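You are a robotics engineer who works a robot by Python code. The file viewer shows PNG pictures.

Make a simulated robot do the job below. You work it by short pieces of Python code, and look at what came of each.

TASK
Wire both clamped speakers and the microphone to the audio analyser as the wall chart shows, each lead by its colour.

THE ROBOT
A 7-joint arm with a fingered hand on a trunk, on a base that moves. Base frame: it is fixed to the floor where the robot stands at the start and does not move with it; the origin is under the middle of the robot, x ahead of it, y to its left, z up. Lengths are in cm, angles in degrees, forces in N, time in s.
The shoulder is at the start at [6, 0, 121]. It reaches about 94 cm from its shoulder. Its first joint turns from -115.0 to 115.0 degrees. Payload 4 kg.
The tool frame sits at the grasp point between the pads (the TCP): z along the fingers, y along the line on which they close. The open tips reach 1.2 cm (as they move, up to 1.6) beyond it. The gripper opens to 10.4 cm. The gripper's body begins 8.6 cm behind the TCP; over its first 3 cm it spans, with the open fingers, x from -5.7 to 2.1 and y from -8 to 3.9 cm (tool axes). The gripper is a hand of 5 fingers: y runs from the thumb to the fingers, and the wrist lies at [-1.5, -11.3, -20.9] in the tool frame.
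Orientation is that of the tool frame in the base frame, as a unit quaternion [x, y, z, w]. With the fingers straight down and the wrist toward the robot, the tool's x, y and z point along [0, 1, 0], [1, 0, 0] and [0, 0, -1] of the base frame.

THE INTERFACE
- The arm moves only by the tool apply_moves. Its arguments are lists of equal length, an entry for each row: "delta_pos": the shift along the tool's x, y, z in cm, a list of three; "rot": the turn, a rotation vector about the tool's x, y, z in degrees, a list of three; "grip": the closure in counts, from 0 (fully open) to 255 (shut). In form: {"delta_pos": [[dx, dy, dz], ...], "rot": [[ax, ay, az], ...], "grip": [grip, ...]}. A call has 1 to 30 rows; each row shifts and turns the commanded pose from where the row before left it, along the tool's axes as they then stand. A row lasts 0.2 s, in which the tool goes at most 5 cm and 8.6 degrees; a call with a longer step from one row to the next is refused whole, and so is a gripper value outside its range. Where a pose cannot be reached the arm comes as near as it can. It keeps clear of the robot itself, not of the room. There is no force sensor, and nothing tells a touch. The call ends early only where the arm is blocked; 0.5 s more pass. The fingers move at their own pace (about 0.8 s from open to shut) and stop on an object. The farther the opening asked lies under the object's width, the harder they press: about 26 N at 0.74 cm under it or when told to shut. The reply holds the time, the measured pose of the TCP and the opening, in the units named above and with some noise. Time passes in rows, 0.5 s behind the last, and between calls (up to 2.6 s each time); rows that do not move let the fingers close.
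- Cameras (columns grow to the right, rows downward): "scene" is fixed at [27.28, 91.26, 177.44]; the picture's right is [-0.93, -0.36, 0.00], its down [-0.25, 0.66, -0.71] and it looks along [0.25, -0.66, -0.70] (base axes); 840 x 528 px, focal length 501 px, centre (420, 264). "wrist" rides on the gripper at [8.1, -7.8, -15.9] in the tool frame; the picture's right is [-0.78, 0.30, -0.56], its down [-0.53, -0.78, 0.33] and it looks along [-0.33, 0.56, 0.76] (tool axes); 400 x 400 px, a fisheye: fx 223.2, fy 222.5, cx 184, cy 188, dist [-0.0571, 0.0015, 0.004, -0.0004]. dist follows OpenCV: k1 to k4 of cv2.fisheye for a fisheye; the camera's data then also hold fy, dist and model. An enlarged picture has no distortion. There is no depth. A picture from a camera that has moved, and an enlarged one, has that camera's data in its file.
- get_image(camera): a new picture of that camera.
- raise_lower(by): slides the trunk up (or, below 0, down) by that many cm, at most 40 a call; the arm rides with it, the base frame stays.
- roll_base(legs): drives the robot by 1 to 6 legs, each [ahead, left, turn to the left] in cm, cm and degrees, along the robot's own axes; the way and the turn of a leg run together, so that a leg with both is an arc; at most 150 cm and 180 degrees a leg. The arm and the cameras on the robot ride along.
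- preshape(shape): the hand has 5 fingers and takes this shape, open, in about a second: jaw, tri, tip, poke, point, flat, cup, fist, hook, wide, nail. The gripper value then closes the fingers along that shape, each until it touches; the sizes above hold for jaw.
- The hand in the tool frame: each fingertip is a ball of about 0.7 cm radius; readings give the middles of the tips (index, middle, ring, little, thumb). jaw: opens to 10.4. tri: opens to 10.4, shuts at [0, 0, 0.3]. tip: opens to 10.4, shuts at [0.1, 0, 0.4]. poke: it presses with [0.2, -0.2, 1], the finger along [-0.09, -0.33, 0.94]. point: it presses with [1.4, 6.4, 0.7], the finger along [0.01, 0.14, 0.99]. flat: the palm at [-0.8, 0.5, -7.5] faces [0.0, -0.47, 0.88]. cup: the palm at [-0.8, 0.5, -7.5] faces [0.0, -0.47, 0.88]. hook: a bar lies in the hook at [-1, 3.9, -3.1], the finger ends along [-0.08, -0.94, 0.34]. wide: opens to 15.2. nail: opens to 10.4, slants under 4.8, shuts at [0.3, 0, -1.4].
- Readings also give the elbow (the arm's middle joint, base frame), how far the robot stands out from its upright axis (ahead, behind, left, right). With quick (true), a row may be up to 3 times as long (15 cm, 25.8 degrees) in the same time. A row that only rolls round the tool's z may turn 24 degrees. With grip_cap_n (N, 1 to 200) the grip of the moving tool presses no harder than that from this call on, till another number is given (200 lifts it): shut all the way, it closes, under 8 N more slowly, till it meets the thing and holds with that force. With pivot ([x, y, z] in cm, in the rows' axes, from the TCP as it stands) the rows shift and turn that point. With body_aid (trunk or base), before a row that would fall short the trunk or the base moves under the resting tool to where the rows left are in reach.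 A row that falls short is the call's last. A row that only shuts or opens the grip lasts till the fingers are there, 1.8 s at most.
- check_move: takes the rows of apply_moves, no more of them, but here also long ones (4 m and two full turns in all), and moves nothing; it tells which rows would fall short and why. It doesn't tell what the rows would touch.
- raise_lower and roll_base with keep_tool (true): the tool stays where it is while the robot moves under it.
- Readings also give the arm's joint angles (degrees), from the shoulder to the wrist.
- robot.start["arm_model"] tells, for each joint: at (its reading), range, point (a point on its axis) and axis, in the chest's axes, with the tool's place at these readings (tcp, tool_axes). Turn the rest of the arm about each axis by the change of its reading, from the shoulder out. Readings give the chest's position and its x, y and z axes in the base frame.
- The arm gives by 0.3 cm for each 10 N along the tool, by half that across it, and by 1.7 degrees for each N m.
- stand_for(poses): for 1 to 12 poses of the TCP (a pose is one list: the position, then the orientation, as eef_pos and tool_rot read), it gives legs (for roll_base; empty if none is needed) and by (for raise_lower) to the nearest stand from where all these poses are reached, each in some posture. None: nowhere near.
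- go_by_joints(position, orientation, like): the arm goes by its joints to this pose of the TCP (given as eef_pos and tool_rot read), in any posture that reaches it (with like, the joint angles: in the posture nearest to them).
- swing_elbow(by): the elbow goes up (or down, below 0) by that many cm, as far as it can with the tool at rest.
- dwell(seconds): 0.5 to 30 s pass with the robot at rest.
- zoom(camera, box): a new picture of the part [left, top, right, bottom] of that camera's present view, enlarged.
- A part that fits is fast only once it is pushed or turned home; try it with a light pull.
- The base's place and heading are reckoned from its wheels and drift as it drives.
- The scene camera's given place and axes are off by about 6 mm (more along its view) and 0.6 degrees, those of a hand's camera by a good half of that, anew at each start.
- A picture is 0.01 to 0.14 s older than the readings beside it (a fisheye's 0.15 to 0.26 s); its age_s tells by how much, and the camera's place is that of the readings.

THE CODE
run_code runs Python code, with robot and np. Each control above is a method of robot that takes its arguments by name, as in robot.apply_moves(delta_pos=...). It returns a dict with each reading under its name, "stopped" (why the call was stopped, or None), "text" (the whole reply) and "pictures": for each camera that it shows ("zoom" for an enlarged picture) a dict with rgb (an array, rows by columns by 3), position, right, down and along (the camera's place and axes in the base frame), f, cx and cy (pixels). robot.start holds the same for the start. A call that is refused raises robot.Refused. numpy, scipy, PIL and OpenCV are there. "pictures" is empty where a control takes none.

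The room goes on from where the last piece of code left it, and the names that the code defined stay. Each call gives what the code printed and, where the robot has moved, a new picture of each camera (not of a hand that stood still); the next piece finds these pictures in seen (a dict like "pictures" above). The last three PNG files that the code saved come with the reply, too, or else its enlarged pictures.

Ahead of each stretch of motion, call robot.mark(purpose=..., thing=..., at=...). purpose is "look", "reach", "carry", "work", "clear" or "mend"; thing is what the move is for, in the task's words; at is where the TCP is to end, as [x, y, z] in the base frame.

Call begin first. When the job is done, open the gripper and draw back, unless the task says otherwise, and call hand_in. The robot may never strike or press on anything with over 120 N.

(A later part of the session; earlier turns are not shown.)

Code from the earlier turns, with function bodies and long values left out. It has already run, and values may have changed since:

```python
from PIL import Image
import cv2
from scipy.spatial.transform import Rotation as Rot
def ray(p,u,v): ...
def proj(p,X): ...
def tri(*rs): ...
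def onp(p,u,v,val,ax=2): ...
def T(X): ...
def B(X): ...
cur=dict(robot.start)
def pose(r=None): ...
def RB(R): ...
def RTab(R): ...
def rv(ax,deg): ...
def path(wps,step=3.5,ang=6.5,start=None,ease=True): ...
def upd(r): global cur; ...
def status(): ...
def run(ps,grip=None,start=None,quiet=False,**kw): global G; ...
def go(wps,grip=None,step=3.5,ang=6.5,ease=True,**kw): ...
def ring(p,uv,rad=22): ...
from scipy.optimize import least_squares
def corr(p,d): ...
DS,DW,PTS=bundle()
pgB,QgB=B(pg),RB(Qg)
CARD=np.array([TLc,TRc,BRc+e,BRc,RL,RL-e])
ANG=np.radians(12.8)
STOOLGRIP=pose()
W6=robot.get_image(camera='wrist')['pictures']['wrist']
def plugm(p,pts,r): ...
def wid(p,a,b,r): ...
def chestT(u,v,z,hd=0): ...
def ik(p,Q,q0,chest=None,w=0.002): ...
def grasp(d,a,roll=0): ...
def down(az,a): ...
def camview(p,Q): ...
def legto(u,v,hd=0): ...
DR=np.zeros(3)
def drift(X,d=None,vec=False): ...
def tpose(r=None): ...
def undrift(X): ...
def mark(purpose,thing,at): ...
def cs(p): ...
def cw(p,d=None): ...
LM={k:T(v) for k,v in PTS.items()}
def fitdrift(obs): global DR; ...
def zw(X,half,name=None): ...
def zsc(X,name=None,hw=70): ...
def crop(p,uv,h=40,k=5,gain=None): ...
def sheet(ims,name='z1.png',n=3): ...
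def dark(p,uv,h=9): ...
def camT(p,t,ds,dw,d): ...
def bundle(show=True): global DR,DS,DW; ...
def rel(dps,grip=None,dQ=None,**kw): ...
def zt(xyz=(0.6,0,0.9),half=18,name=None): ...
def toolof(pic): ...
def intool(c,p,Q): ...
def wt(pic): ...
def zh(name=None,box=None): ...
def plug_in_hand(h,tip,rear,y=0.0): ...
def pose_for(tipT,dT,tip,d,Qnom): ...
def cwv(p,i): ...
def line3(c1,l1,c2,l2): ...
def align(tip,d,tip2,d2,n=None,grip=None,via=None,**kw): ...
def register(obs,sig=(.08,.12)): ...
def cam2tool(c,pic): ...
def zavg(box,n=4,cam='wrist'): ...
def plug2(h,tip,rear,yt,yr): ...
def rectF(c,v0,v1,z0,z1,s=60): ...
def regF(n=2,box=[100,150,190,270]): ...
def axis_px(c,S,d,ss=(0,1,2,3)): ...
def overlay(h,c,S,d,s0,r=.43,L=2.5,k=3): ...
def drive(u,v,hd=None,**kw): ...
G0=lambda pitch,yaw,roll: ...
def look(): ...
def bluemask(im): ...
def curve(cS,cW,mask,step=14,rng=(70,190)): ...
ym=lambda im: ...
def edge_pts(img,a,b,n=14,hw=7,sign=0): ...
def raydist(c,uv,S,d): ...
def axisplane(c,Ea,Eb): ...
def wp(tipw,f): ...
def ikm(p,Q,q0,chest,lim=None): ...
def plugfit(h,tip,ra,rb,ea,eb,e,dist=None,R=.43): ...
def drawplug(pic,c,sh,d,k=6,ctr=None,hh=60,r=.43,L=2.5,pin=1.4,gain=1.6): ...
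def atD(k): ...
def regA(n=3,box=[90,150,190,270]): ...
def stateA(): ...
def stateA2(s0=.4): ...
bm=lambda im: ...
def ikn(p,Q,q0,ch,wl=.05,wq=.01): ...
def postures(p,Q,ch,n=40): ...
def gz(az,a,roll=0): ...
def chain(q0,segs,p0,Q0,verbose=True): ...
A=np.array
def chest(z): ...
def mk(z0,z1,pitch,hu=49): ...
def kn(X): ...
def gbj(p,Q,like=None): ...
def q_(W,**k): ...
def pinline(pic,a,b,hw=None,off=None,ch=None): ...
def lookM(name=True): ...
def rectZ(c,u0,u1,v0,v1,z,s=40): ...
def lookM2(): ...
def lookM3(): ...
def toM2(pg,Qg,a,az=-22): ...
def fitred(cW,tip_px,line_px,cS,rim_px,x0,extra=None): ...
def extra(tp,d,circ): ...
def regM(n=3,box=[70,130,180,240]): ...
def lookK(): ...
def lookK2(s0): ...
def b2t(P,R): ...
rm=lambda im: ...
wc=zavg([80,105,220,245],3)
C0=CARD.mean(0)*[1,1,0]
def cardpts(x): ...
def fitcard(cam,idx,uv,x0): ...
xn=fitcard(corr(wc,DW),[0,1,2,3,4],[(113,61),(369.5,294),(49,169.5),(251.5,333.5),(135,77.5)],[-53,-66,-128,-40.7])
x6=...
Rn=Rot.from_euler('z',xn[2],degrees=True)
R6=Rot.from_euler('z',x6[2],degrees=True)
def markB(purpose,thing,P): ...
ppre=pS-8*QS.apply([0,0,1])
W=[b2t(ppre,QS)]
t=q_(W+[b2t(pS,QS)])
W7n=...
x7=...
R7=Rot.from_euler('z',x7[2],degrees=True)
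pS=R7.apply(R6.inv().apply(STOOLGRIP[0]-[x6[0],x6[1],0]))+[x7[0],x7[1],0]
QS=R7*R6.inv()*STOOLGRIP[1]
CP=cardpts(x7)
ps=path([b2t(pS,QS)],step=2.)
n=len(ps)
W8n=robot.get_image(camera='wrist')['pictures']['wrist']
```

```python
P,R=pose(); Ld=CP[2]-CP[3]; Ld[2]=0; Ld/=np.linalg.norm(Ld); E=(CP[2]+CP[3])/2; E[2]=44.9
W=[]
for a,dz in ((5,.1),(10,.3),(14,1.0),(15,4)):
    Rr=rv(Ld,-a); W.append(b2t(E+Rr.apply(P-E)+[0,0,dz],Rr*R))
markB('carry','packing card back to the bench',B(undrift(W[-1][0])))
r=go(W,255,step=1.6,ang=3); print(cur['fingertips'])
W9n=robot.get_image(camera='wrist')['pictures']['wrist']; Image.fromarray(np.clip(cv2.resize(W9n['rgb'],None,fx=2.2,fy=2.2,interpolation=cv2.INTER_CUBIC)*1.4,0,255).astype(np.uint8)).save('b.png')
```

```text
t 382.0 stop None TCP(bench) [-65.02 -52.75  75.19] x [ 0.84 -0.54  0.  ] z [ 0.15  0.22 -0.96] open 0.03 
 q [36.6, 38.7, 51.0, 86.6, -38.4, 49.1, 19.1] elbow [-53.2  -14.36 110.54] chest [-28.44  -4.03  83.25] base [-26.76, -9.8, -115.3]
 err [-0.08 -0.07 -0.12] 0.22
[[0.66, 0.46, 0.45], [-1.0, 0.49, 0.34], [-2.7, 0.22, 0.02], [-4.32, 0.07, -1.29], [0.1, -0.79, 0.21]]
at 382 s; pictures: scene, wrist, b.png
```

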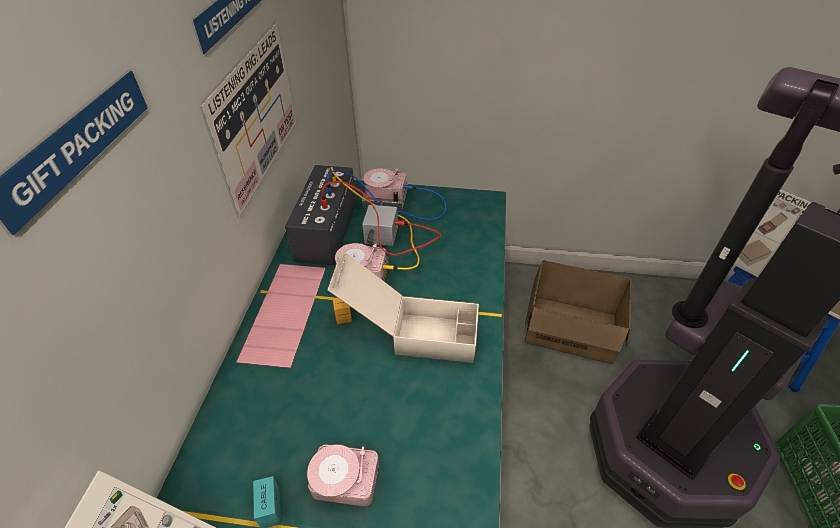

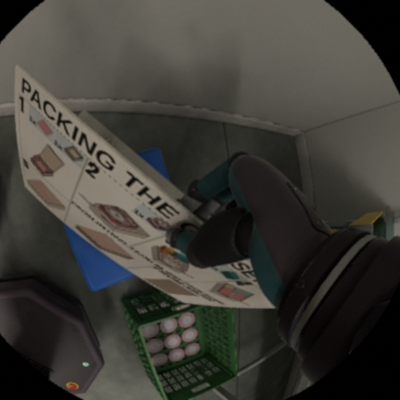

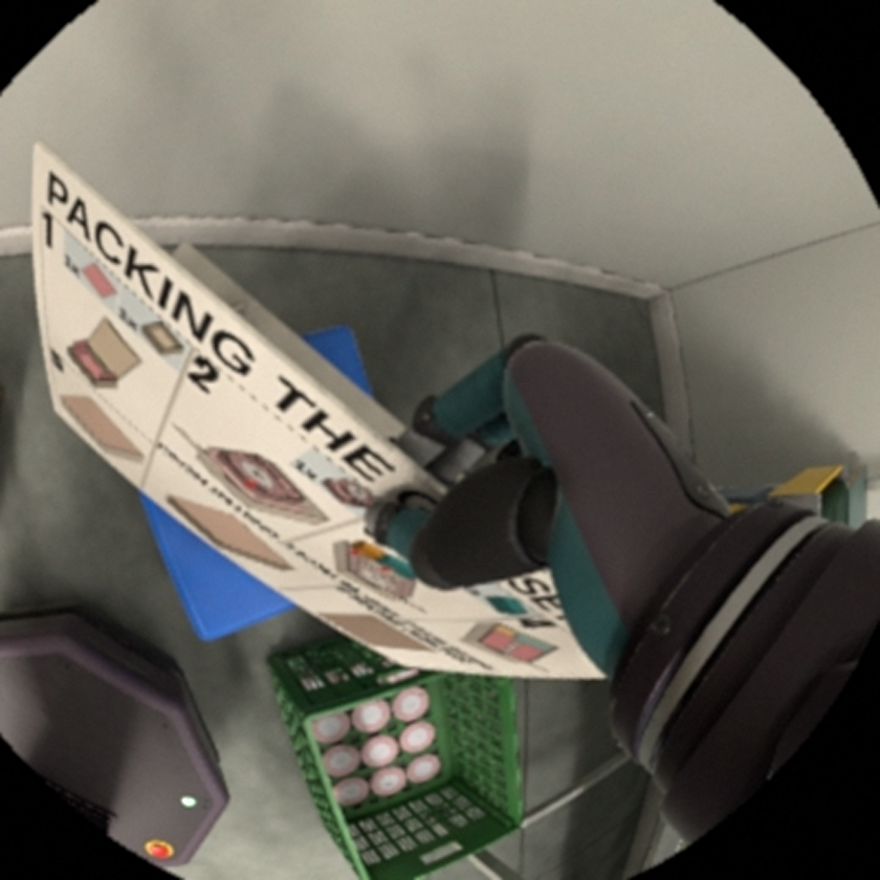

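```python
CT0=QS.inv().apply(CP-pS)
def cardT(x): return Rot.from_rotvec(np.radians(x[:3])).apply(CT0)+x[3:]
def fitcardT(pic,idx,uv):
    ct=wt(pic); s_=least_squares(lambda x:np.r_[(proj(ct,cardT(x)[idx])-A(uv)).ravel()/.7,x[3]/.4,x[4]/.15,x[5]/.4],np.zeros(6)); print(s_.x.round(2),s_.fun.round(1)); return cardT(s_.x)
k=2.2
print(fitcardT(W8n,[0,2,4],A([(19,152),(51,412),(177,235)])/k-.27).round(1))
CT=fitcardT(W9n,[0,2,4],A([(37,143),(55,408),(186,245)])/k-.27); print(CT.round(1))
P,R=pose(); print((P+R.apply(CT)).round(1))
im=cv2.resize(W9n['rgb'],None,fx=2,fy=2)
for X in CT:
    q=proj(wt(W9n),X)*2; cv2.circle(im,(int(q[0]),int(q[1])),4,(255,0,255),-1)
Image.fromarray(im).save('b.png')
```

```text
[ 0.07 -0.35  0.62  0.11  0.06  0.46] [-0.2 -0.1 -0.6  0.6  0.9 -0.4  0.3  0.4  1.2]
[[ 20.9   1.7  -3.4]
 [-20.3  -2.   -3. ]
 [ 21.3   1.6  26.5]
 [-20.   -2.1  26.9]
 [ 19.4  18.3  16.6]
 [-21.9  14.6  17. ]]
[ 1.67 -1.17  4.31  0.63  0.    0.81] [ 0.1 -0.1 -0.8  1.6  1.2 -1.3  1.6  0.   2. ]
[[ 21.4   3.1  -2.7]
 [-19.6  -3.3  -3. ]
 [ 21.3   2.2  27.2]
 [-19.6  -4.1  26.9]
 [ 18.5  19.   17.7]
 [-22.4  12.6  17.4]]
[[-34.4 -75.4  77. ]
 [-70.2 -54.7  78.9]
 [-31.  -67.1  48.5]
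 [-66.9 -46.4  50.3]
 [-40.6 -83.5  53.1]
 [-76.4 -62.8  55. ]]
at 382 s; pictures: b.png
```

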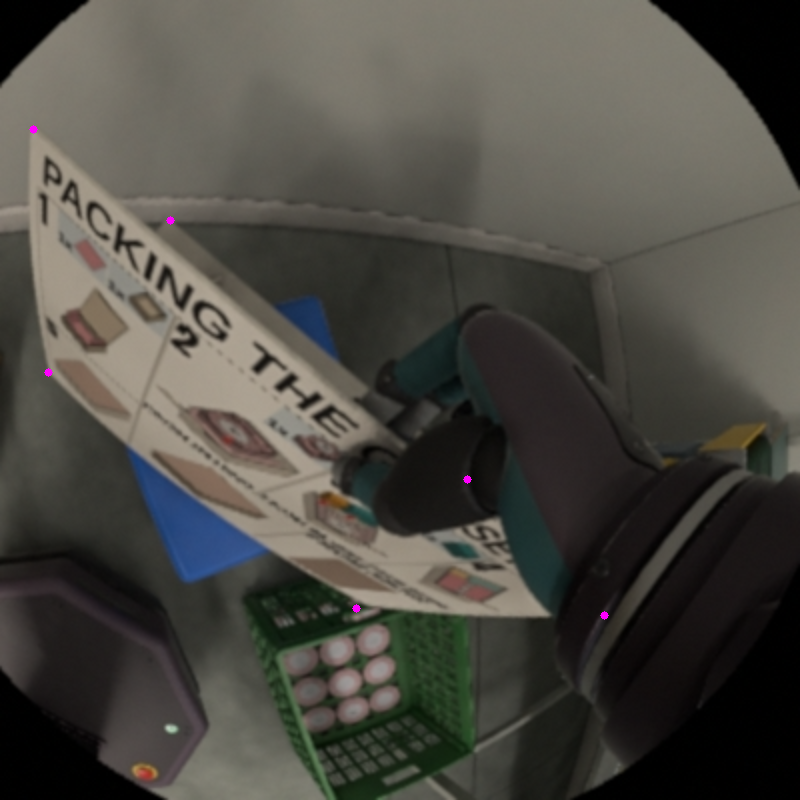

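```python
x,y,hd=cur['robot x, y, heading']; Rb=Rot.from_euler('z',hd,degrees=True)
Lw=R.apply(CT[2]-CT[3]); Lw/=np.linalg.norm(Lw); Lt=Rb.apply([0,1,0]); ax=np.cross(Lw,Lt); Rc=Rot.from_rotvec(ax/np.linalg.norm(ax)*np.arcsin(np.linalg.norm(ax)))*R
Pc=A([x,y,0])+Rb.apply([55,-4.5,80.]); print(Rb.inv().apply(Pc+Rc.apply(CT)-[x,y,0]).round(1))
W=[b2t(Pc,Rc)]; t=q_(W); print(t)
if 'every row' in t[1]:
    markB('carry','packing card back to the bench',[38,-5,120])
    r=go(W,255,step=2.,ang=3)
    r=upd(robot.raise_lower(by=40))
    x,y,hd=cur['robot x, y, heading']; hT=np.degrees(ANG)-DR[2]; tg=B(undrift([-17,-10,0]))[:2]
    l=Rot.from_euler('z',-hT,degrees=True).apply([tg[0]-x,tg[1]-y,0]); print(hT,l)
    r=upd(robot.roll_base(legs=[[0,0,round(hT-hd,1)],[round(l[0],1),round(l[1],1),0]])); status(); print(cur['fingertips'])
```

```text
[[ 55.5  17.   82.8]
 [ 55.5 -24.4  82.8]
 [ 46.7  17.1  54.2]
 [ 46.7 -24.3  54.2]
 [ 65.6  16.8  58.8]
 [ 65.6 -24.6  58.8]]
(4, 'every row is in reach')
t 383.9 stop None TCP(bench) [-65.18 -46.32  79.94] x [ 0.88 -0.47  0.04] z [ 0.16  0.21 -0.96] open 0.03 
 q [54.8, 32.3, 62.9, 92.4, -28.9, 51.7, 4.5] elbow [-50.78  -7.81 112.85] chest [-28.44  -4.    83.28] base [-26.76, -9.8, -115.3]
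 err [ 0.03 -0.21 -0.06] 0.32
11.35049250327209 [11.77 -5.33  0.  ]
t 396.3 stop None TCP(bench) [ 37.71 -14.32 119.97] x [-0.15  0.99  0.05] z [-0.26  0.01 -0.96] open 0.03 
 q [55.3, 33.0, 63.7, 92.2, -29.4, 52.1, 4.8] elbow [ -0.25 -25.33 152.48] chest [-16.47  -9.35 123.29] base [-14.13, -12.12, 11.6]
[[0.7, 0.32, 0.39], [-1.09, 0.39, 0.39], [-2.8, 0.35, 0.03], [-4.32, 0.07, -1.29], [-0.05, -0.71, 0.22]]
at 396 s; pictures: scene, wrist
```

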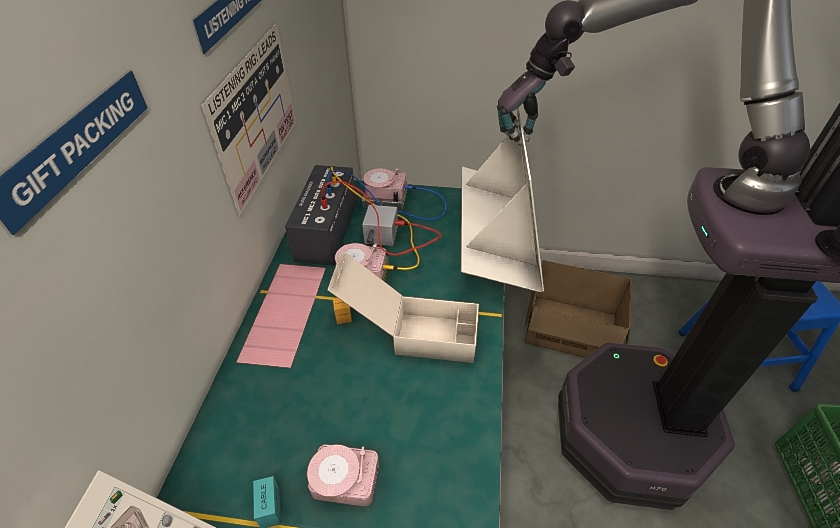

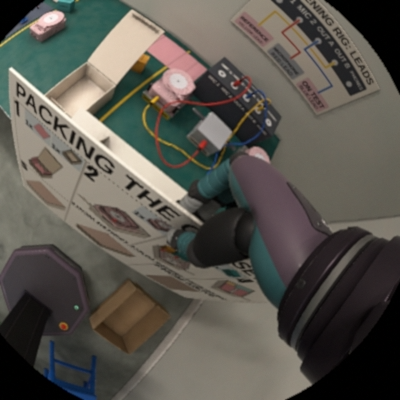

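```python
sc=robot.get_image(camera='scene')['pictures']['scene']
wr=robot.get_image(camera='wrist')['pictures']['wrist']
Image.fromarray(cv2.resize(sc['rgb'],None,fx=2,fy=2,interpolation=cv2.INTER_CUBIC)).save('a.png')
im=cv2.resize(wr['rgb'],None,fx=3,fy=3,interpolation=cv2.INTER_CUBIC)
for n in LM:
    if n in ('k0','k1','k2','k3','k4','refhub','testhub','ref','mic','test','tB','rB','corner','loosehub'):
        q=proj(cw(wr),LM[n])*3+1
        cv2.circle(im,(int(q[0]),int(q[1])),5,(255,0,255),1); cv2.putText(im,n,(int(q[0])+6,int(q[1])),0,.4,(255,0,255),1)
Image.fromarray(im).save('b.png')
```

```text
at 396 s; pictures: a.png, b.png
```

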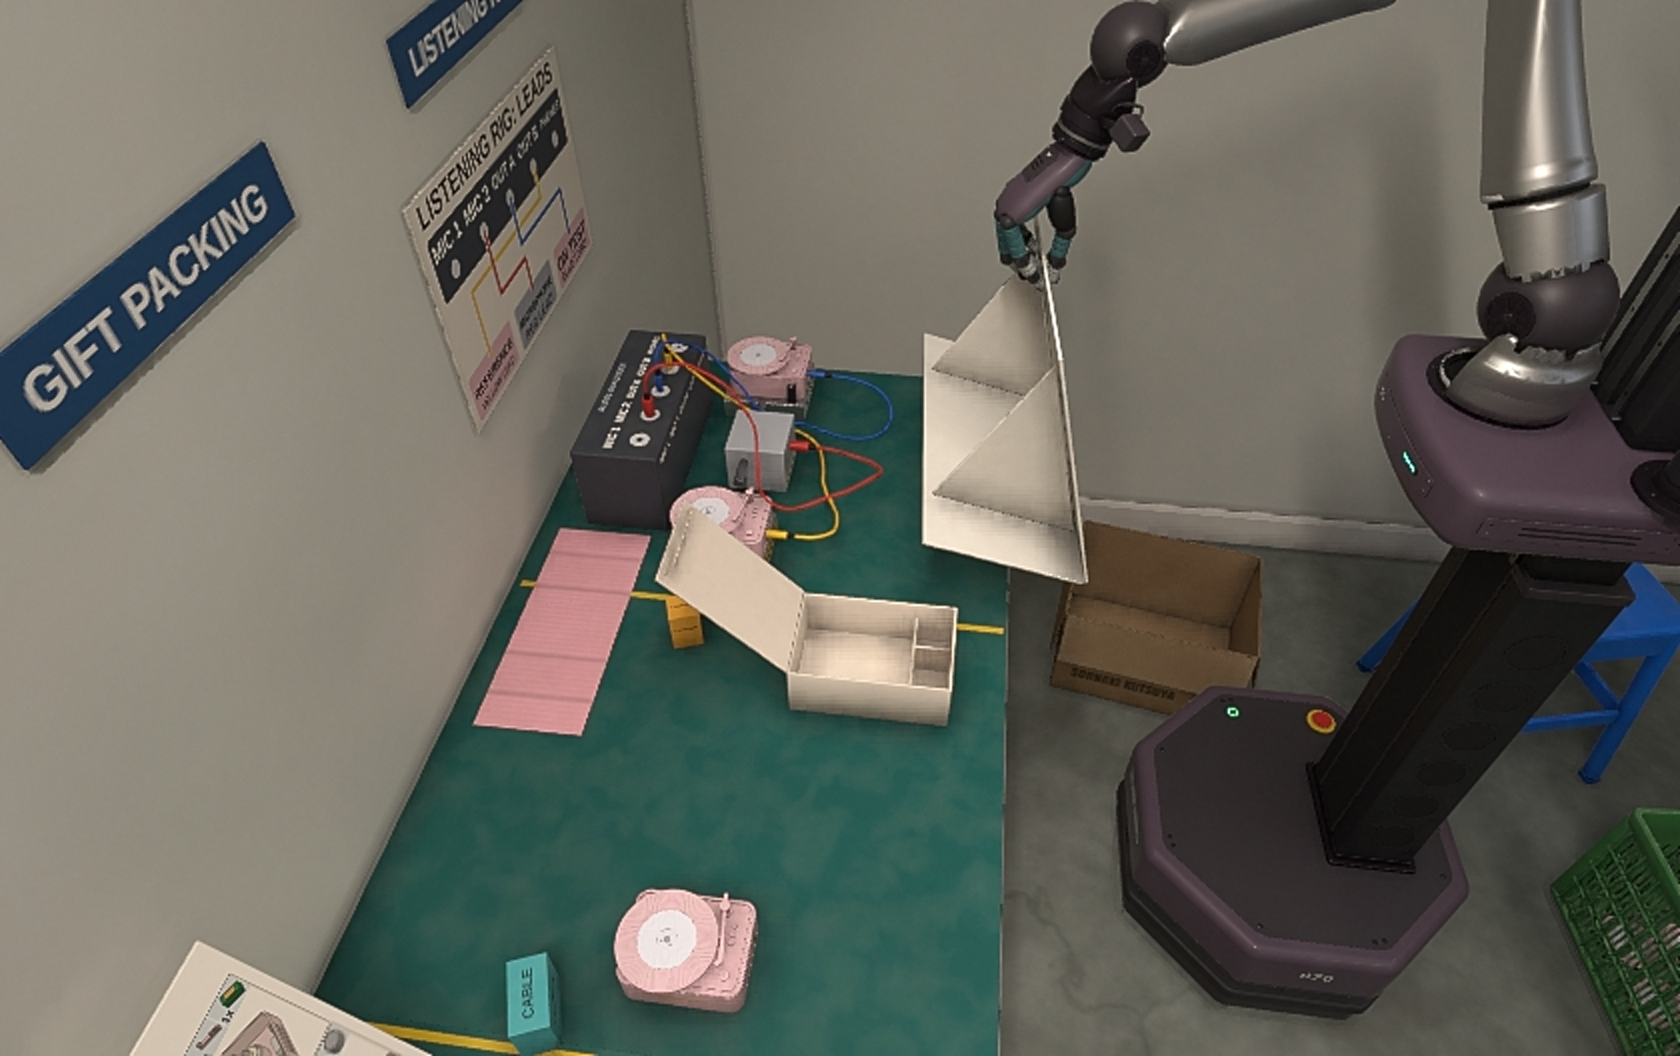

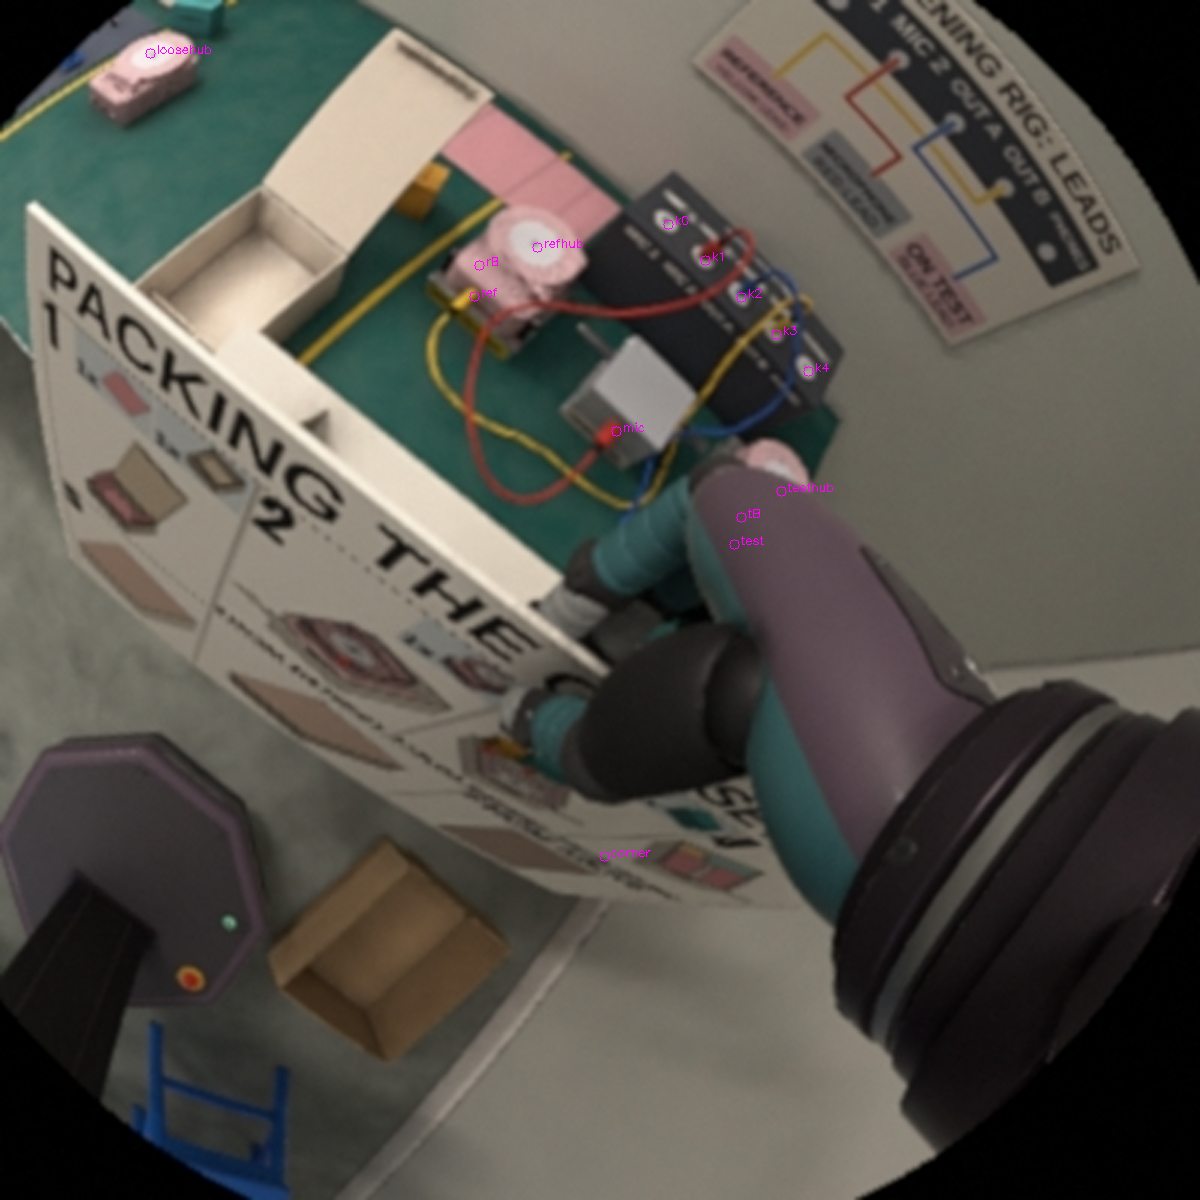

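```python
ZP={}
ims=[]
for n in ['refhub','k0','k4','loosehub']:
    z=zw(LM[n],28); ZP[n]=z
    q=proj(cw(z),LM[n]); print(n,q,z['rgb'].shape)
    ims.append(crop(z,q,60,4))
sheet(ims,'z1.png',2)
```

```text
refhub [200.53 220.25] (400, 400, 3)
k0 [179.53 229.09] (400, 400, 3)
k4 [177.61 217.84] (400, 400, 3)
loosehub [294.33 219.76] (400, 400, 3)
at 396 s; pictures: z1.png
```

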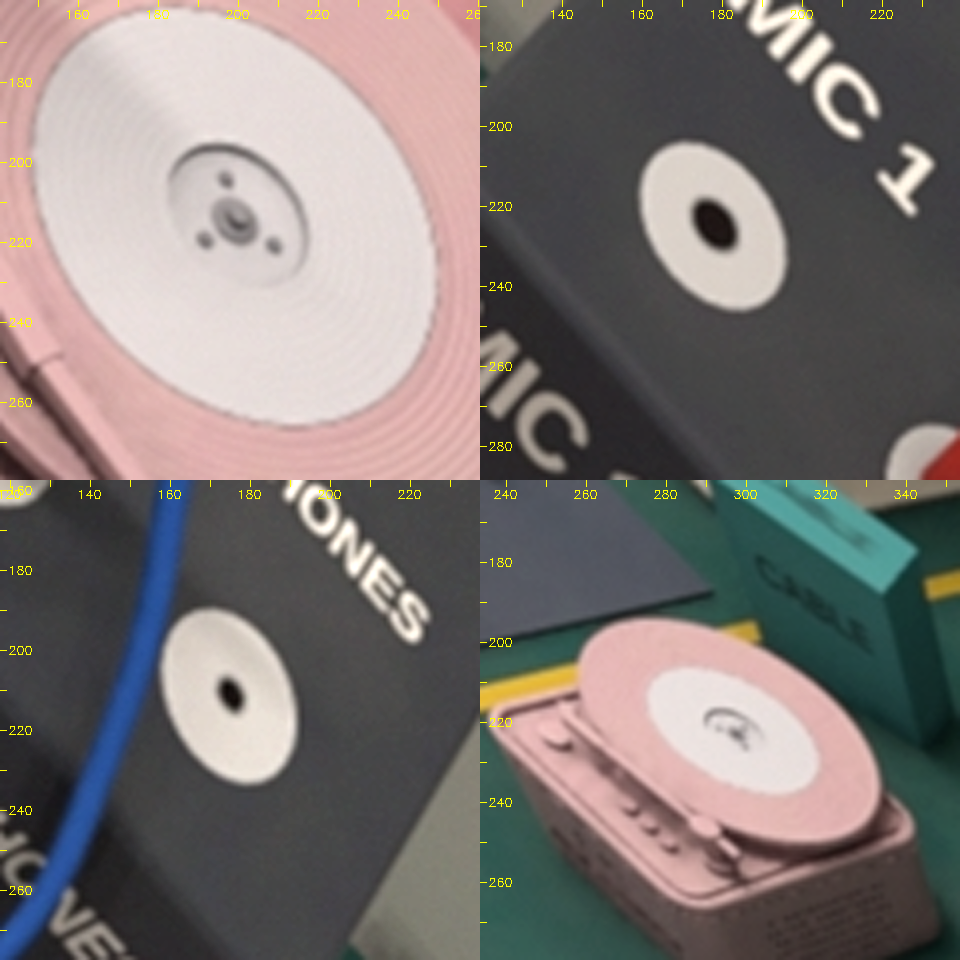

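```python
fitdrift([(ZP['refhub'],LM['refhub'],(199.3,214),1),(ZP['k0'],LM['k0'],(178.5,224.5),1),(ZP['k4'],LM['k4'],(175,211),1),(ZP['loosehub'],LM['loosehub'],(297.5,222),2.5)])
status()
zs=zavg([420,100,600,300],3,'scene'); Image.fromarray(cv2.resize(zs['rgb'],None,fx=2,fy=2,interpolation=cv2.INTER_CUBIC)).save('a.png'); print(zs['rgb'].shape)
p,Q=tpose(); P=p+Q.apply(CT); print(P.round(1)); print(proj(cs(zs),P).round(0)*2); print(proj(cw(wr),P).round(0)*3)
print(CT0)
```

```text
drift [-0.8  -0.51  1.4 ] res [-0.2  0.1 -0.3 -0.9  1.3  0.8 -1.5 -1.6]
t 396.3 stop None TCP(bench) [ 37.5  -14.53 119.97] x [-0.15  0.99  0.05] z [-0.26  0.01 -0.96] open 0.03 
 q [55.3, 33.0, 63.7, 92.2, -29.4, 52.1, 4.8] elbow [ -0.25 -25.33 152.48] chest [-16.47  -9.35 123.29] base [-14.13, -12.12, 11.6]
(528, 840, 3)
[[ 37.9   7.  122.8]
 [ 38.2 -34.4 122.8]
 [ 29.1   7.   94.2]
 [ 29.5 -34.4  94.2]
 [ 48.    6.9  98.9]
 [ 48.4 -34.5  98.8]]
[[ 912.  460.]
 [ 894.  -78.]
 [1022. 1026.]
 [ 984.  446.]
 [ 584.  904.]
 [ 636.  344.]]
[[ 51. 198.]
 [906. 927.]
 [ 72. 561.]
 [534. 915.]
 [255. 333.]
 [702. 723.]]
[[ 20.81   1.39  -4.  ]
 [-20.48  -1.84  -3.33]
 [ 21.34   1.38  25.91]
 [-19.95  -1.86  26.58]
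 [ 19.59  18.03  15.95]
 [-21.7   14.79  16.62]]
at 396 s; pictures: a.png
```

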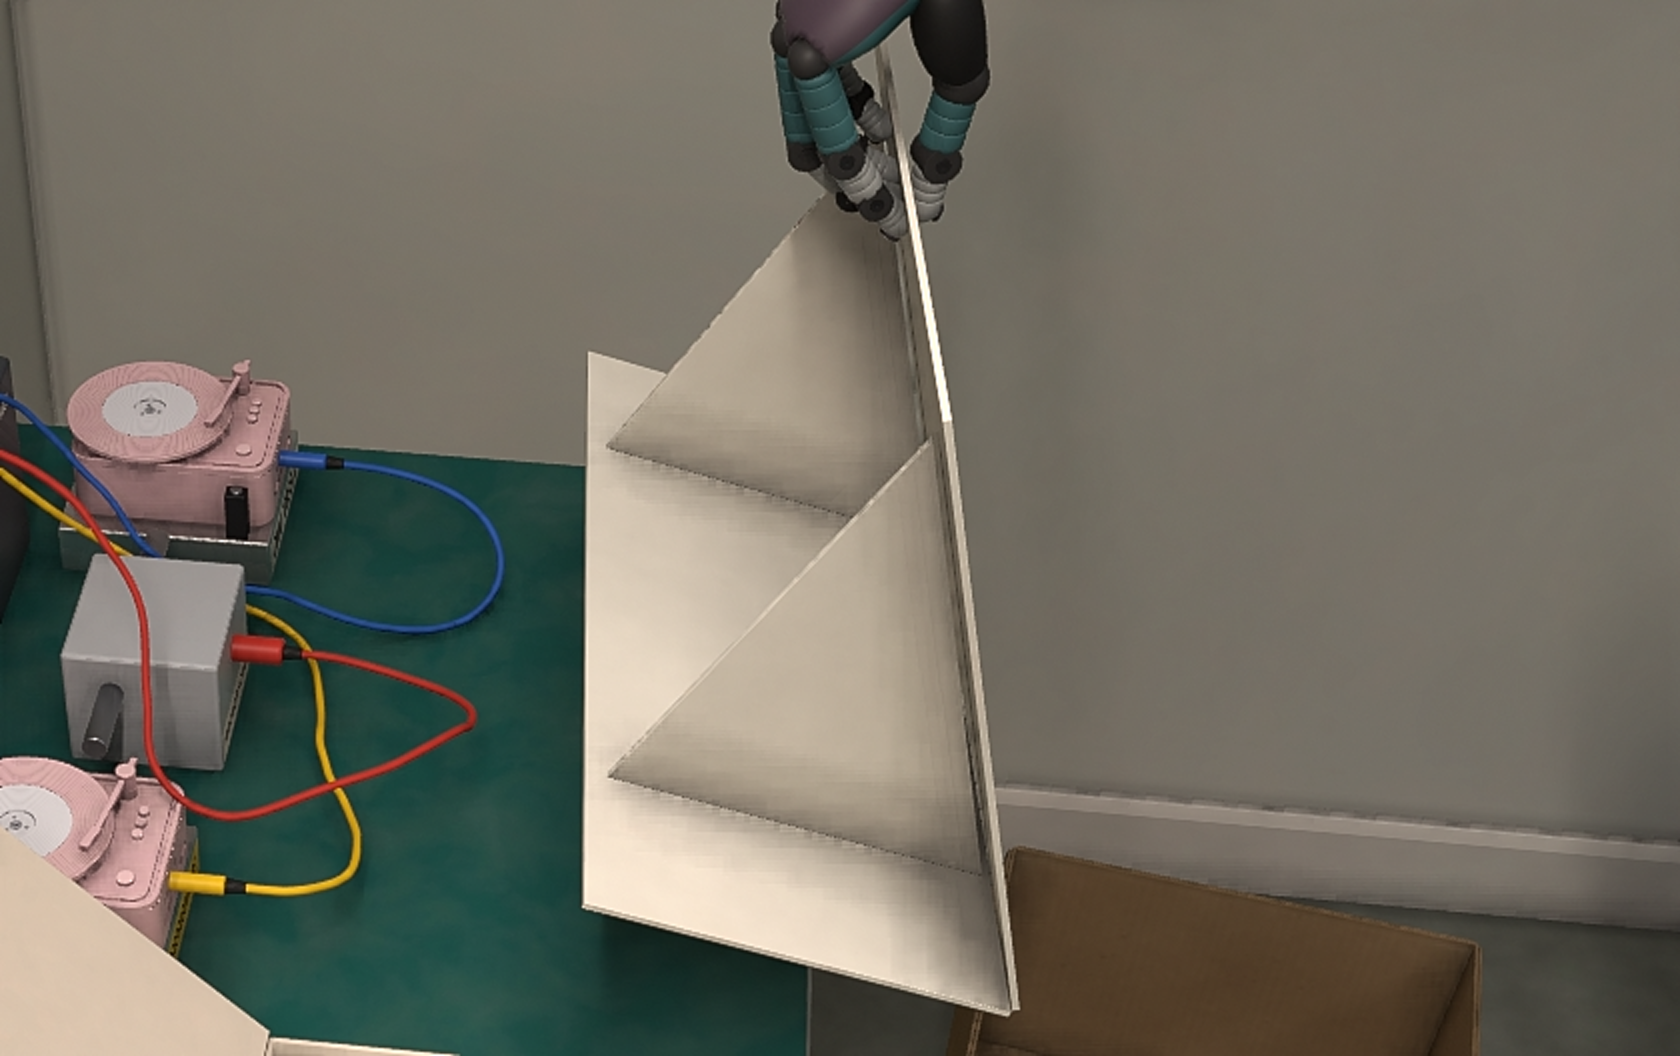

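```python
CB=T(CARD) if CARD.ndim==1 else np.array([T(c) for c in CARD]); print(CB.round(2))
Cc=CB.mean(0)
def cardP(x): return Rot.from_rotvec(np.radians(x[:3])).apply(CB-Cc)+x[3:]
def fitP(obs,x0):
    s_=least_squares(lambda x:np.concatenate([((proj(c,cardP(x)[i])-A(uv))/s).ravel() for c,i,uv,s in obs]),x0); print(s_.x.round(2),s_.fun.round(1)); return s_.x
xc=fitP([(cs(zs),[0,2,4,5],A([(946,421),(1018,1008),(584,905),(589,352)])/2-.25,1.5),(cw(wr),[0,2,4],A([(35,203),(70,550),(250,330)])/3-.33,1.5)],np.r_[0,20,0,38,-14,105])
P=cardP(xc); print(P.round(1)); p,Q=tpose(); print(Q.inv().apply(P-p).round(1)); print(proj(cs(zs),P).round(0)*2); print(proj(cw(wr),P).round(0)*3)
```

```text
[[ 61.53   6.18 111.35]
 [ 60.54 -35.23 111.35]
 [ 46.31   6.6   85.6 ]
 [ 45.31 -34.81  85.6 ]
 [ 65.77   5.84  85.7 ]
 [ 64.78 -35.57  85.7 ]]
[  2.62 -15.67   5.    39.54 -13.62 105.6 ] [-1.6  1.2  1.5  1.5  0.3 -3.2 -0.5  0.5 -0.6  0.6  0.6  2.1 -0.4 -3.1]
[[ 37.    6.3 123.9]
 [ 39.9 -35.  122.2]
 [ 29.3   7.   95. ]
 [ 32.1 -34.3  93.4]
 [ 48.    7.8 100.4]
 [ 50.9 -33.5  98.7]]
[[ 20.8   1.9  -3.5]
 [-20.4  -1.6  -3. ]
 [ 21.3   2.1  26.4]
 [-20.   -1.4  27. ]
 [ 19.5  18.7  16.3]
 [-21.8  15.2  16.8]]
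[[ 940.  424.]
 [ 856.  -76.]
 [1022. 1012.]
 [ 932.  454.]
 [ 584.  894.]
 [ 586.  352.]]
[[ 30. 204.]
 [918. 897.]
 [ 72. 558.]
 [549. 885.]
 [246. 315.]
 [708. 687.]]
at 396 s; pictures: none, as the robot has not moved
```

```python
CT=Q.inv().apply(P-p)
def toolfor(Pw,CT_=None):
    CT_=CT if CT_ is None else CT_
    R_,_=Rot.align_vectors(Pw-Pw.mean(0),CT_-CT_.mean(0)); return Pw.mean(0)-R_.apply(CT_.mean(0)),R_
def cardat(du,dv=0,dz=0,yaw=0,tip=0,piv=None):
    Pw=Rot.from_euler('z',yaw,degrees=True).apply(CB-Cc)+Cc+[du,dv,dz]
    if tip:
        piv=A([37.1,0,85.17+dz]) if piv is None else A(piv)
        Pw=Rot.from_euler('y',-tip,degrees=True).apply(Pw-piv)+piv
    return Pw
for a in [dict(du=-12.7,yaw=1.4,tip=15),dict(du=-12.7,yaw=1.4),dict(du=-3)]:
    Pw=cardat(**a); pt,Qt=toolfor(Pw); print(a,'\n',Pw.round(1),pt.round(2),Qt.as_matrix().T.round(2))
W=[toolfor(cardat(-12.7,yaw=1.4,tip=t)) for t in (15,10,5,0)]+[toolfor(cardat(-3))]
print(q_(W)); 
pt,Qt=W[-1]; print(q_(W+[(pt-8*Qt.apply([0,0,1]),Qt)]))
print(T(pgB), RTab(QgB).as_matrix().T.round(2))
zs2=zavg([360,150,480,290],3,'scene'); Image.fromarray(cv2.resize(zs2['rgb'],None,fx=2,fy=2,interpolation=cv2.INTER_CUBIC)).save('a.png')
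zw2=zavg([130,90,250,210],3,'wrist'); Image.fromarray(cv2.resize(zw2['rgb'],None,fx=3,fy=3,interpolation=cv2.INTER_CUBIC)).save('b.png')
```

```text
{'du': -12.7, 'yaw': 1.4, 'tip': 15} 
 [[ 41.2   6.3 113.4]
 [ 41.2 -35.1 113.4]
 [ 33.1   6.3  84.5]
 [ 33.1 -35.1  84.6]
 [ 51.9   6.   89.7]
 [ 51.9 -35.4  89.7]] [ 40.17 -14.7  110.28] [[-0.09  1.    0.01]
 [ 0.96  0.08 -0.28]
 [-0.28 -0.01 -0.96]]
{'du': -12.7, 'yaw': 1.4} 
 [[ 48.3   6.3 111.4]
 [ 48.3 -35.1 111.4]
 [ 33.1   6.3  85.6]
 [ 33.1 -35.1  85.6]
 [ 52.6   6.   85.7]
 [ 52.6 -35.4  85.7]] [ 46.56 -14.7  108.63] [[-0.08  1.    0.03]
 [ 0.85  0.08 -0.51]
 [-0.52 -0.01 -0.86]]
{'du': -3} 
 [[ 58.5   6.2 111.4]
 [ 57.5 -35.2 111.4]
 [ 43.3   6.6  85.6]
 [ 42.3 -34.8  85.6]
 [ 62.8   5.8  85.7]
 [ 61.8 -35.6  85.7]] [ 56.26 -14.75 108.63] [[-0.06  1.    0.03]
 [ 0.86  0.06 -0.51]
 [-0.52 -0.   -0.86]]
(11, 'every row is in reach')
(13, 'would fall short: row 10, 11, 12 (row 10: joint 4 at its end (1 is at the shoulder); short by 1.2 cm and 0.0 degrees; no clear posture reaches the las')
[ 59.7  -14.65 108.81] [[ 0.02  1.    0.  ]
 [ 0.85 -0.01 -0.53]
 [-0.53  0.01 -0.85]]
at 396 s; pictures: scene, wrist, a.png, b.png
```

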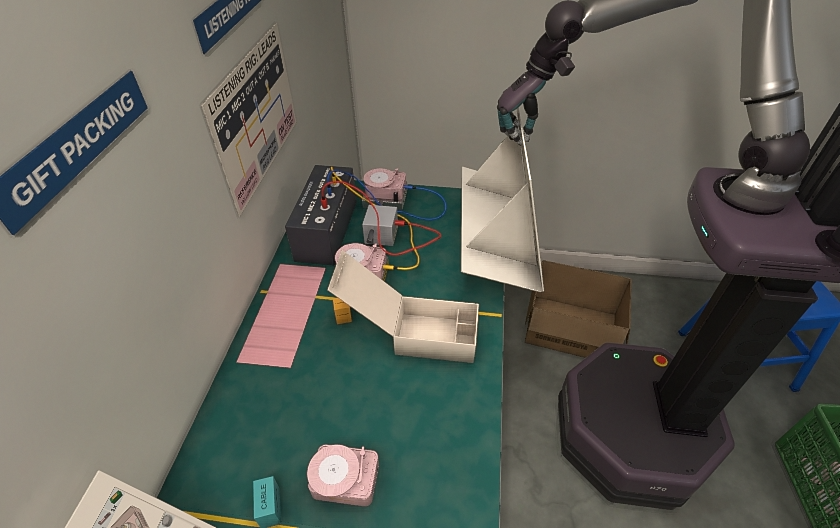

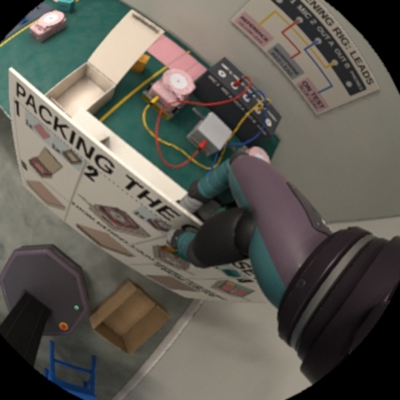

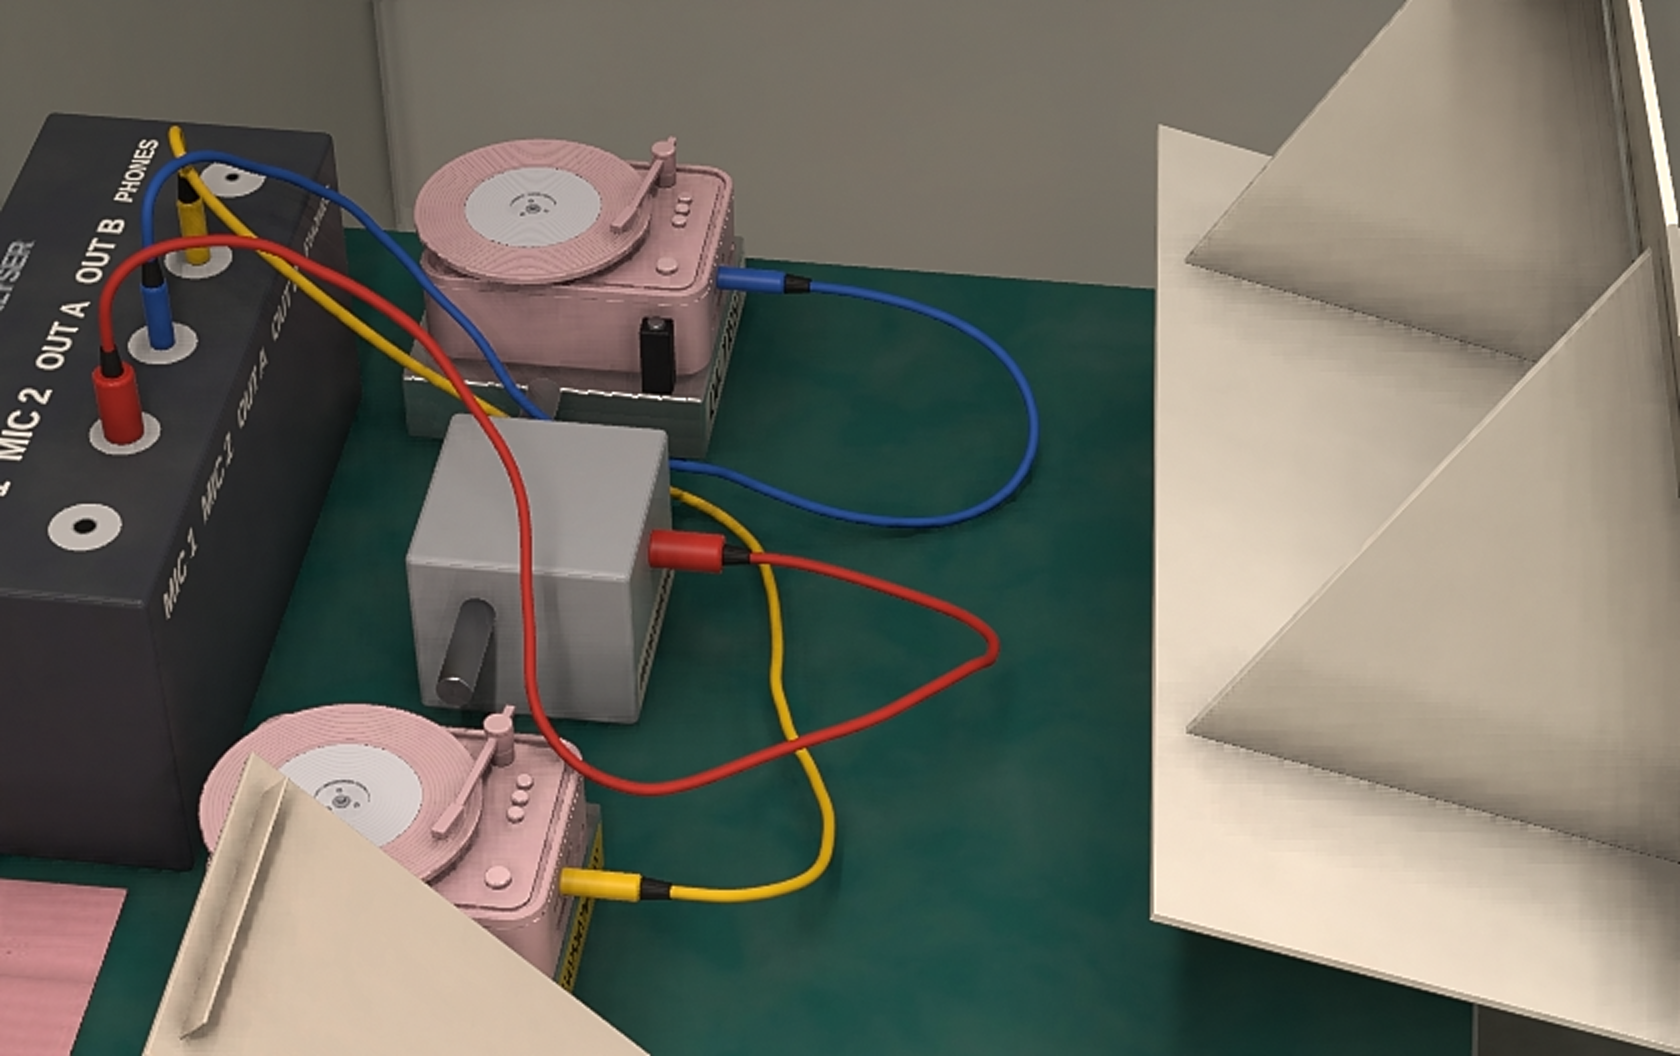

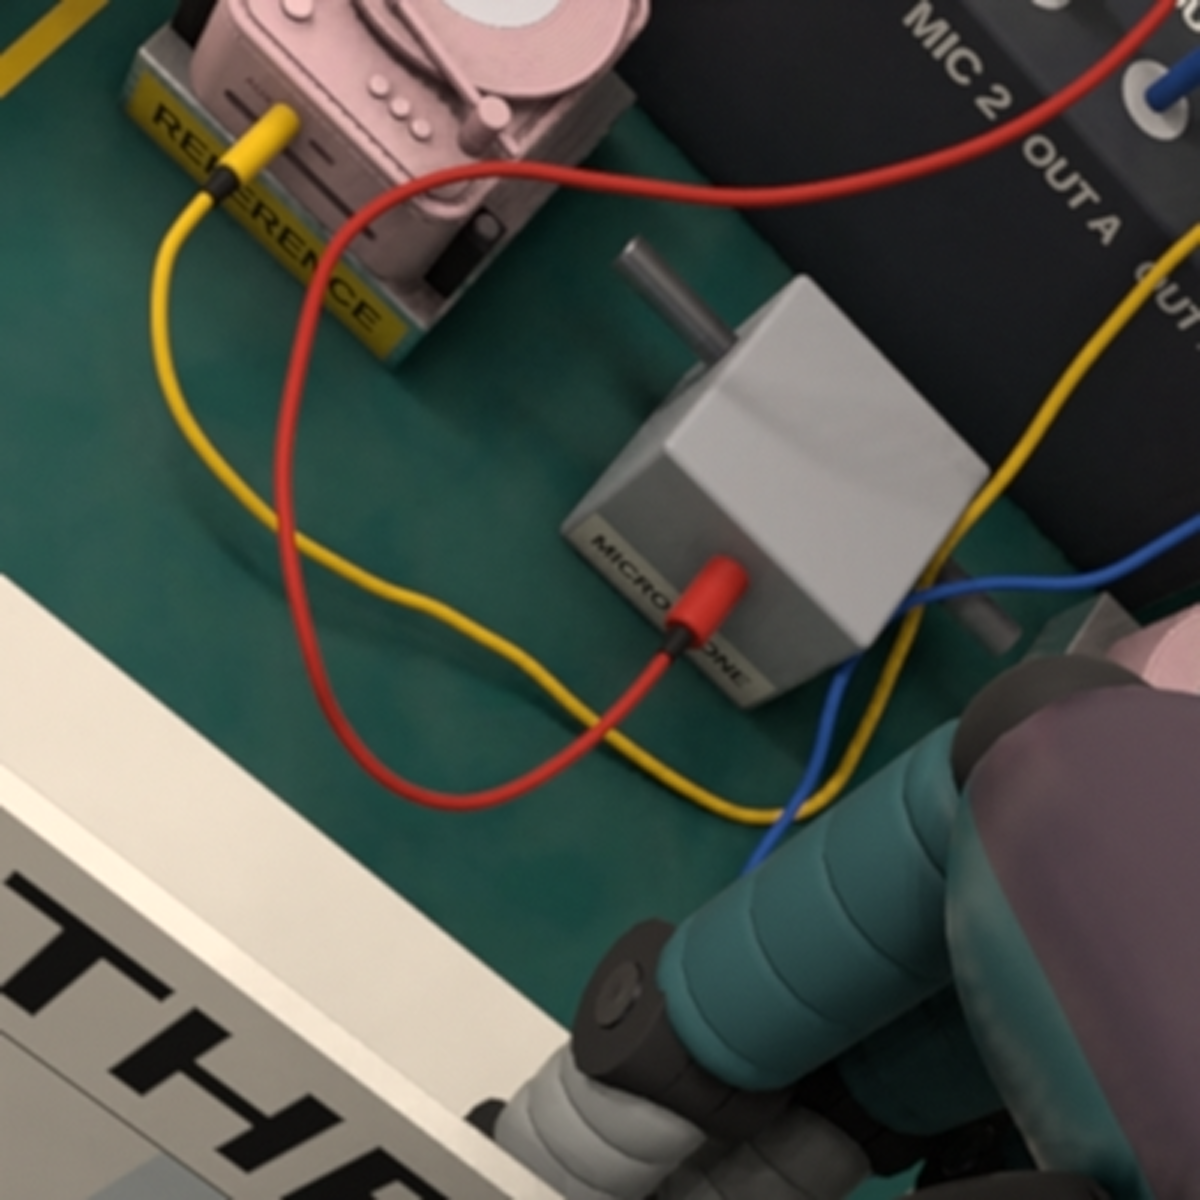

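```python
Rc=Rot.from_rotvec(np.radians(xc[:3]))
def incard(c,u,v,val,ax):
    o,d=ray(c,u,v); o=Rc.inv().apply(o-xc[3:])+Cc; d=Rc.inv().apply(d); return o+d*(val-o[ax])/d[ax]
g1=incard(cs(zs2),1187/2,731/2,85.7,2); g2=incard(cs(zs2),1186/2,260/2,85.7,2); print(g1,g2)
print(incard(cs(zs2),1645/2,250/2,g1[1],1))
for uv in [(1035,430),(1000,345),(1010,485),(920,523),(800,500),(880,293)]:
    print(uv,[onp(cs(zs2),uv[0]/2,uv[1]/2,z).round(1) for z in (85.5,87,88.5,90)])
# yellow and red by two cameras
def near(c1,uv1,c2,pts2):
    best=None
    for a,b in zip(pts2[:-1],pts2[1:]):
        for t in np.linspace(0,1,30):
            q=A(a)*(1-t)+A(b)*t; X,e=tri(ray(c1,*uv1),ray(c2,*q))
            if best is None or e[0]<best[1]: best=(X.round(1),e[0])
    return best
Y2=A([(210,200),(170,250),(158,320),(180,410),(240,490),(320,555),(400,595),(500,645),(600,725),(700,795),(770,818),(830,795),(880,700)])/3
for uv in [(740,893),(815,875),(828,820),(790,730),(775,650),(765,570),(720,512)]: print('y',uv,near(cs(zs2),A(uv)/2,cw(zw2),Y2))
R2=A([(670,660),(600,740),(520,790),(460,803),(390,780),(330,710),(295,600),(282,480),(295,370),(330,260),(400,195)])/3
for uv in [(850,573),(950,608),(993,648),(930,690),(800,745),(660,790)]: print('r',uv,near(cs(zs2),A(uv)/2,cw(zw2),R2))
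```

```text
[64.54 -1.99 85.7 ] [ 63.89 -27.36  85.7 ]
[ 58.53  -1.99 105.83]
(1035, 430) [array([ 54.7, -31.7,  85.5]), array([ 54.6, -29.9,  87. ]), array([ 54.5, -28. ,  88.5]), array([ 54.4, -26.1,  90. ])]
(1000, 345) [array([ 56.7, -36.9,  85.5]), array([ 56.5, -35. ,  87. ]), array([ 56.3, -33. ,  88.5]), array([ 56.2, -31.1,  90. ])]
(1010, 485) [array([ 55.4, -28.3,  85.5]), array([ 55.2, -26.5,  87. ]), array([ 55.1, -24.6,  88.5]), array([ 55. , -22.8,  90. ])]
(920, 523) [array([ 58.5, -25.6,  85.5]), array([ 58.3, -23.8,  87. ]), array([ 58.2, -22. ,  88.5]), array([ 58. , -20.3,  90. ])]
(800, 500) [array([ 63.3, -26.3,  85.5]), array([ 63. , -24.5,  87. ]), array([ 62.7, -22.8,  88.5]), array([ 62.5, -21. ,  90. ])]
(880, 293) [array([ 61.9, -39.7,  85.5]), array([ 61.6, -37.7,  87. ]), array([ 61.4, -35.7,  88.5]), array([ 61.1, -33.7,  90. ])]
y (740, 893) (array([61.6, -0.8, 90.2]), 0.0)
y (815, 875) (array([59.5, -3.2, 88.9]), 0.09)
y (828, 820) (array([58.8, -2. , 92.7]), 0.0)
y (790, 730) (array([ 61.6, -12.1,  86.8]), 0.0)
y (775, 650) (array([ 62.8, -16.8,  86.3]), 0.01)
y (765, 570) (array([ 64. , -22.1,  85.5]), 0.01)
y (720, 512) (array([ 66.1, -25. ,  85.7]), 0.01)
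r (850, 573) (array([ 58.4,  -4.4, 101.1]), 0.01)
r (950, 608) (array([ 56.4, -15.8,  90. ]), 0.01)
r (993, 648) (array([ 54.4, -11.3,  92.4]), 0.0)
r (930, 690) (array([ 56.9, -14.8,  86.9]), 0.0)
r (800, 745) (array([ 62.1, -18.2,  80.3]), 0.0)
r (660, 790) (array([64.6, -3.6, 91.7]), 0.01)
at 396 s; pictures: none, as the robot has not moved
```

```python
print(tri(ray(cs(sc),805/2-.25,593/2-.25),ray(cw(wr),345/3-.33,255/3-.33)))
for z in (91.5,92,92.5): print(onp(cs(sc),805/2-.25,593/2-.25,z),onp(cs(sc),958/2-.25,607/2-.25,z))
W=[toolfor(cardat(-12.7,1.7,yaw=1.4,tip=t)) for t in (15,10,5,0)]+[toolfor(cardat(-2.5,2))]
pt,Qt=W[-1]
print(q_(W)); print(q_(W+[(pt+[0,0,10],Qt),(pt+[-15,0,12],Qt)]))
print(q_(W+[(pt+[-2,0,9],Qt),(pt+[-15,0,12],Qt)]))
```

```text
(array([60.92,  9.88, 91.93]), [0.02, 0.02])
[61.01  9.49 91.5 ] [43.47  9.28 91.5 ]
[60.93  9.92 92.  ] [43.49  9.71 92.  ]
[60.85 10.35 92.5 ] [43.5  10.14 92.5 ]
(11, 'every row is in reach')
(18, 'would fall short: row 11, 12 (row 11: joint 4 at its end (1 is at the shoulder); short by 2.3 cm and 0.0 degrees; another posture of the arm reaches t')
(17, 'every row is in reach')
(p, Q, q0, ch, wl=0.05, wq=0.01)
at 396 s; pictures: scene, wrist
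```

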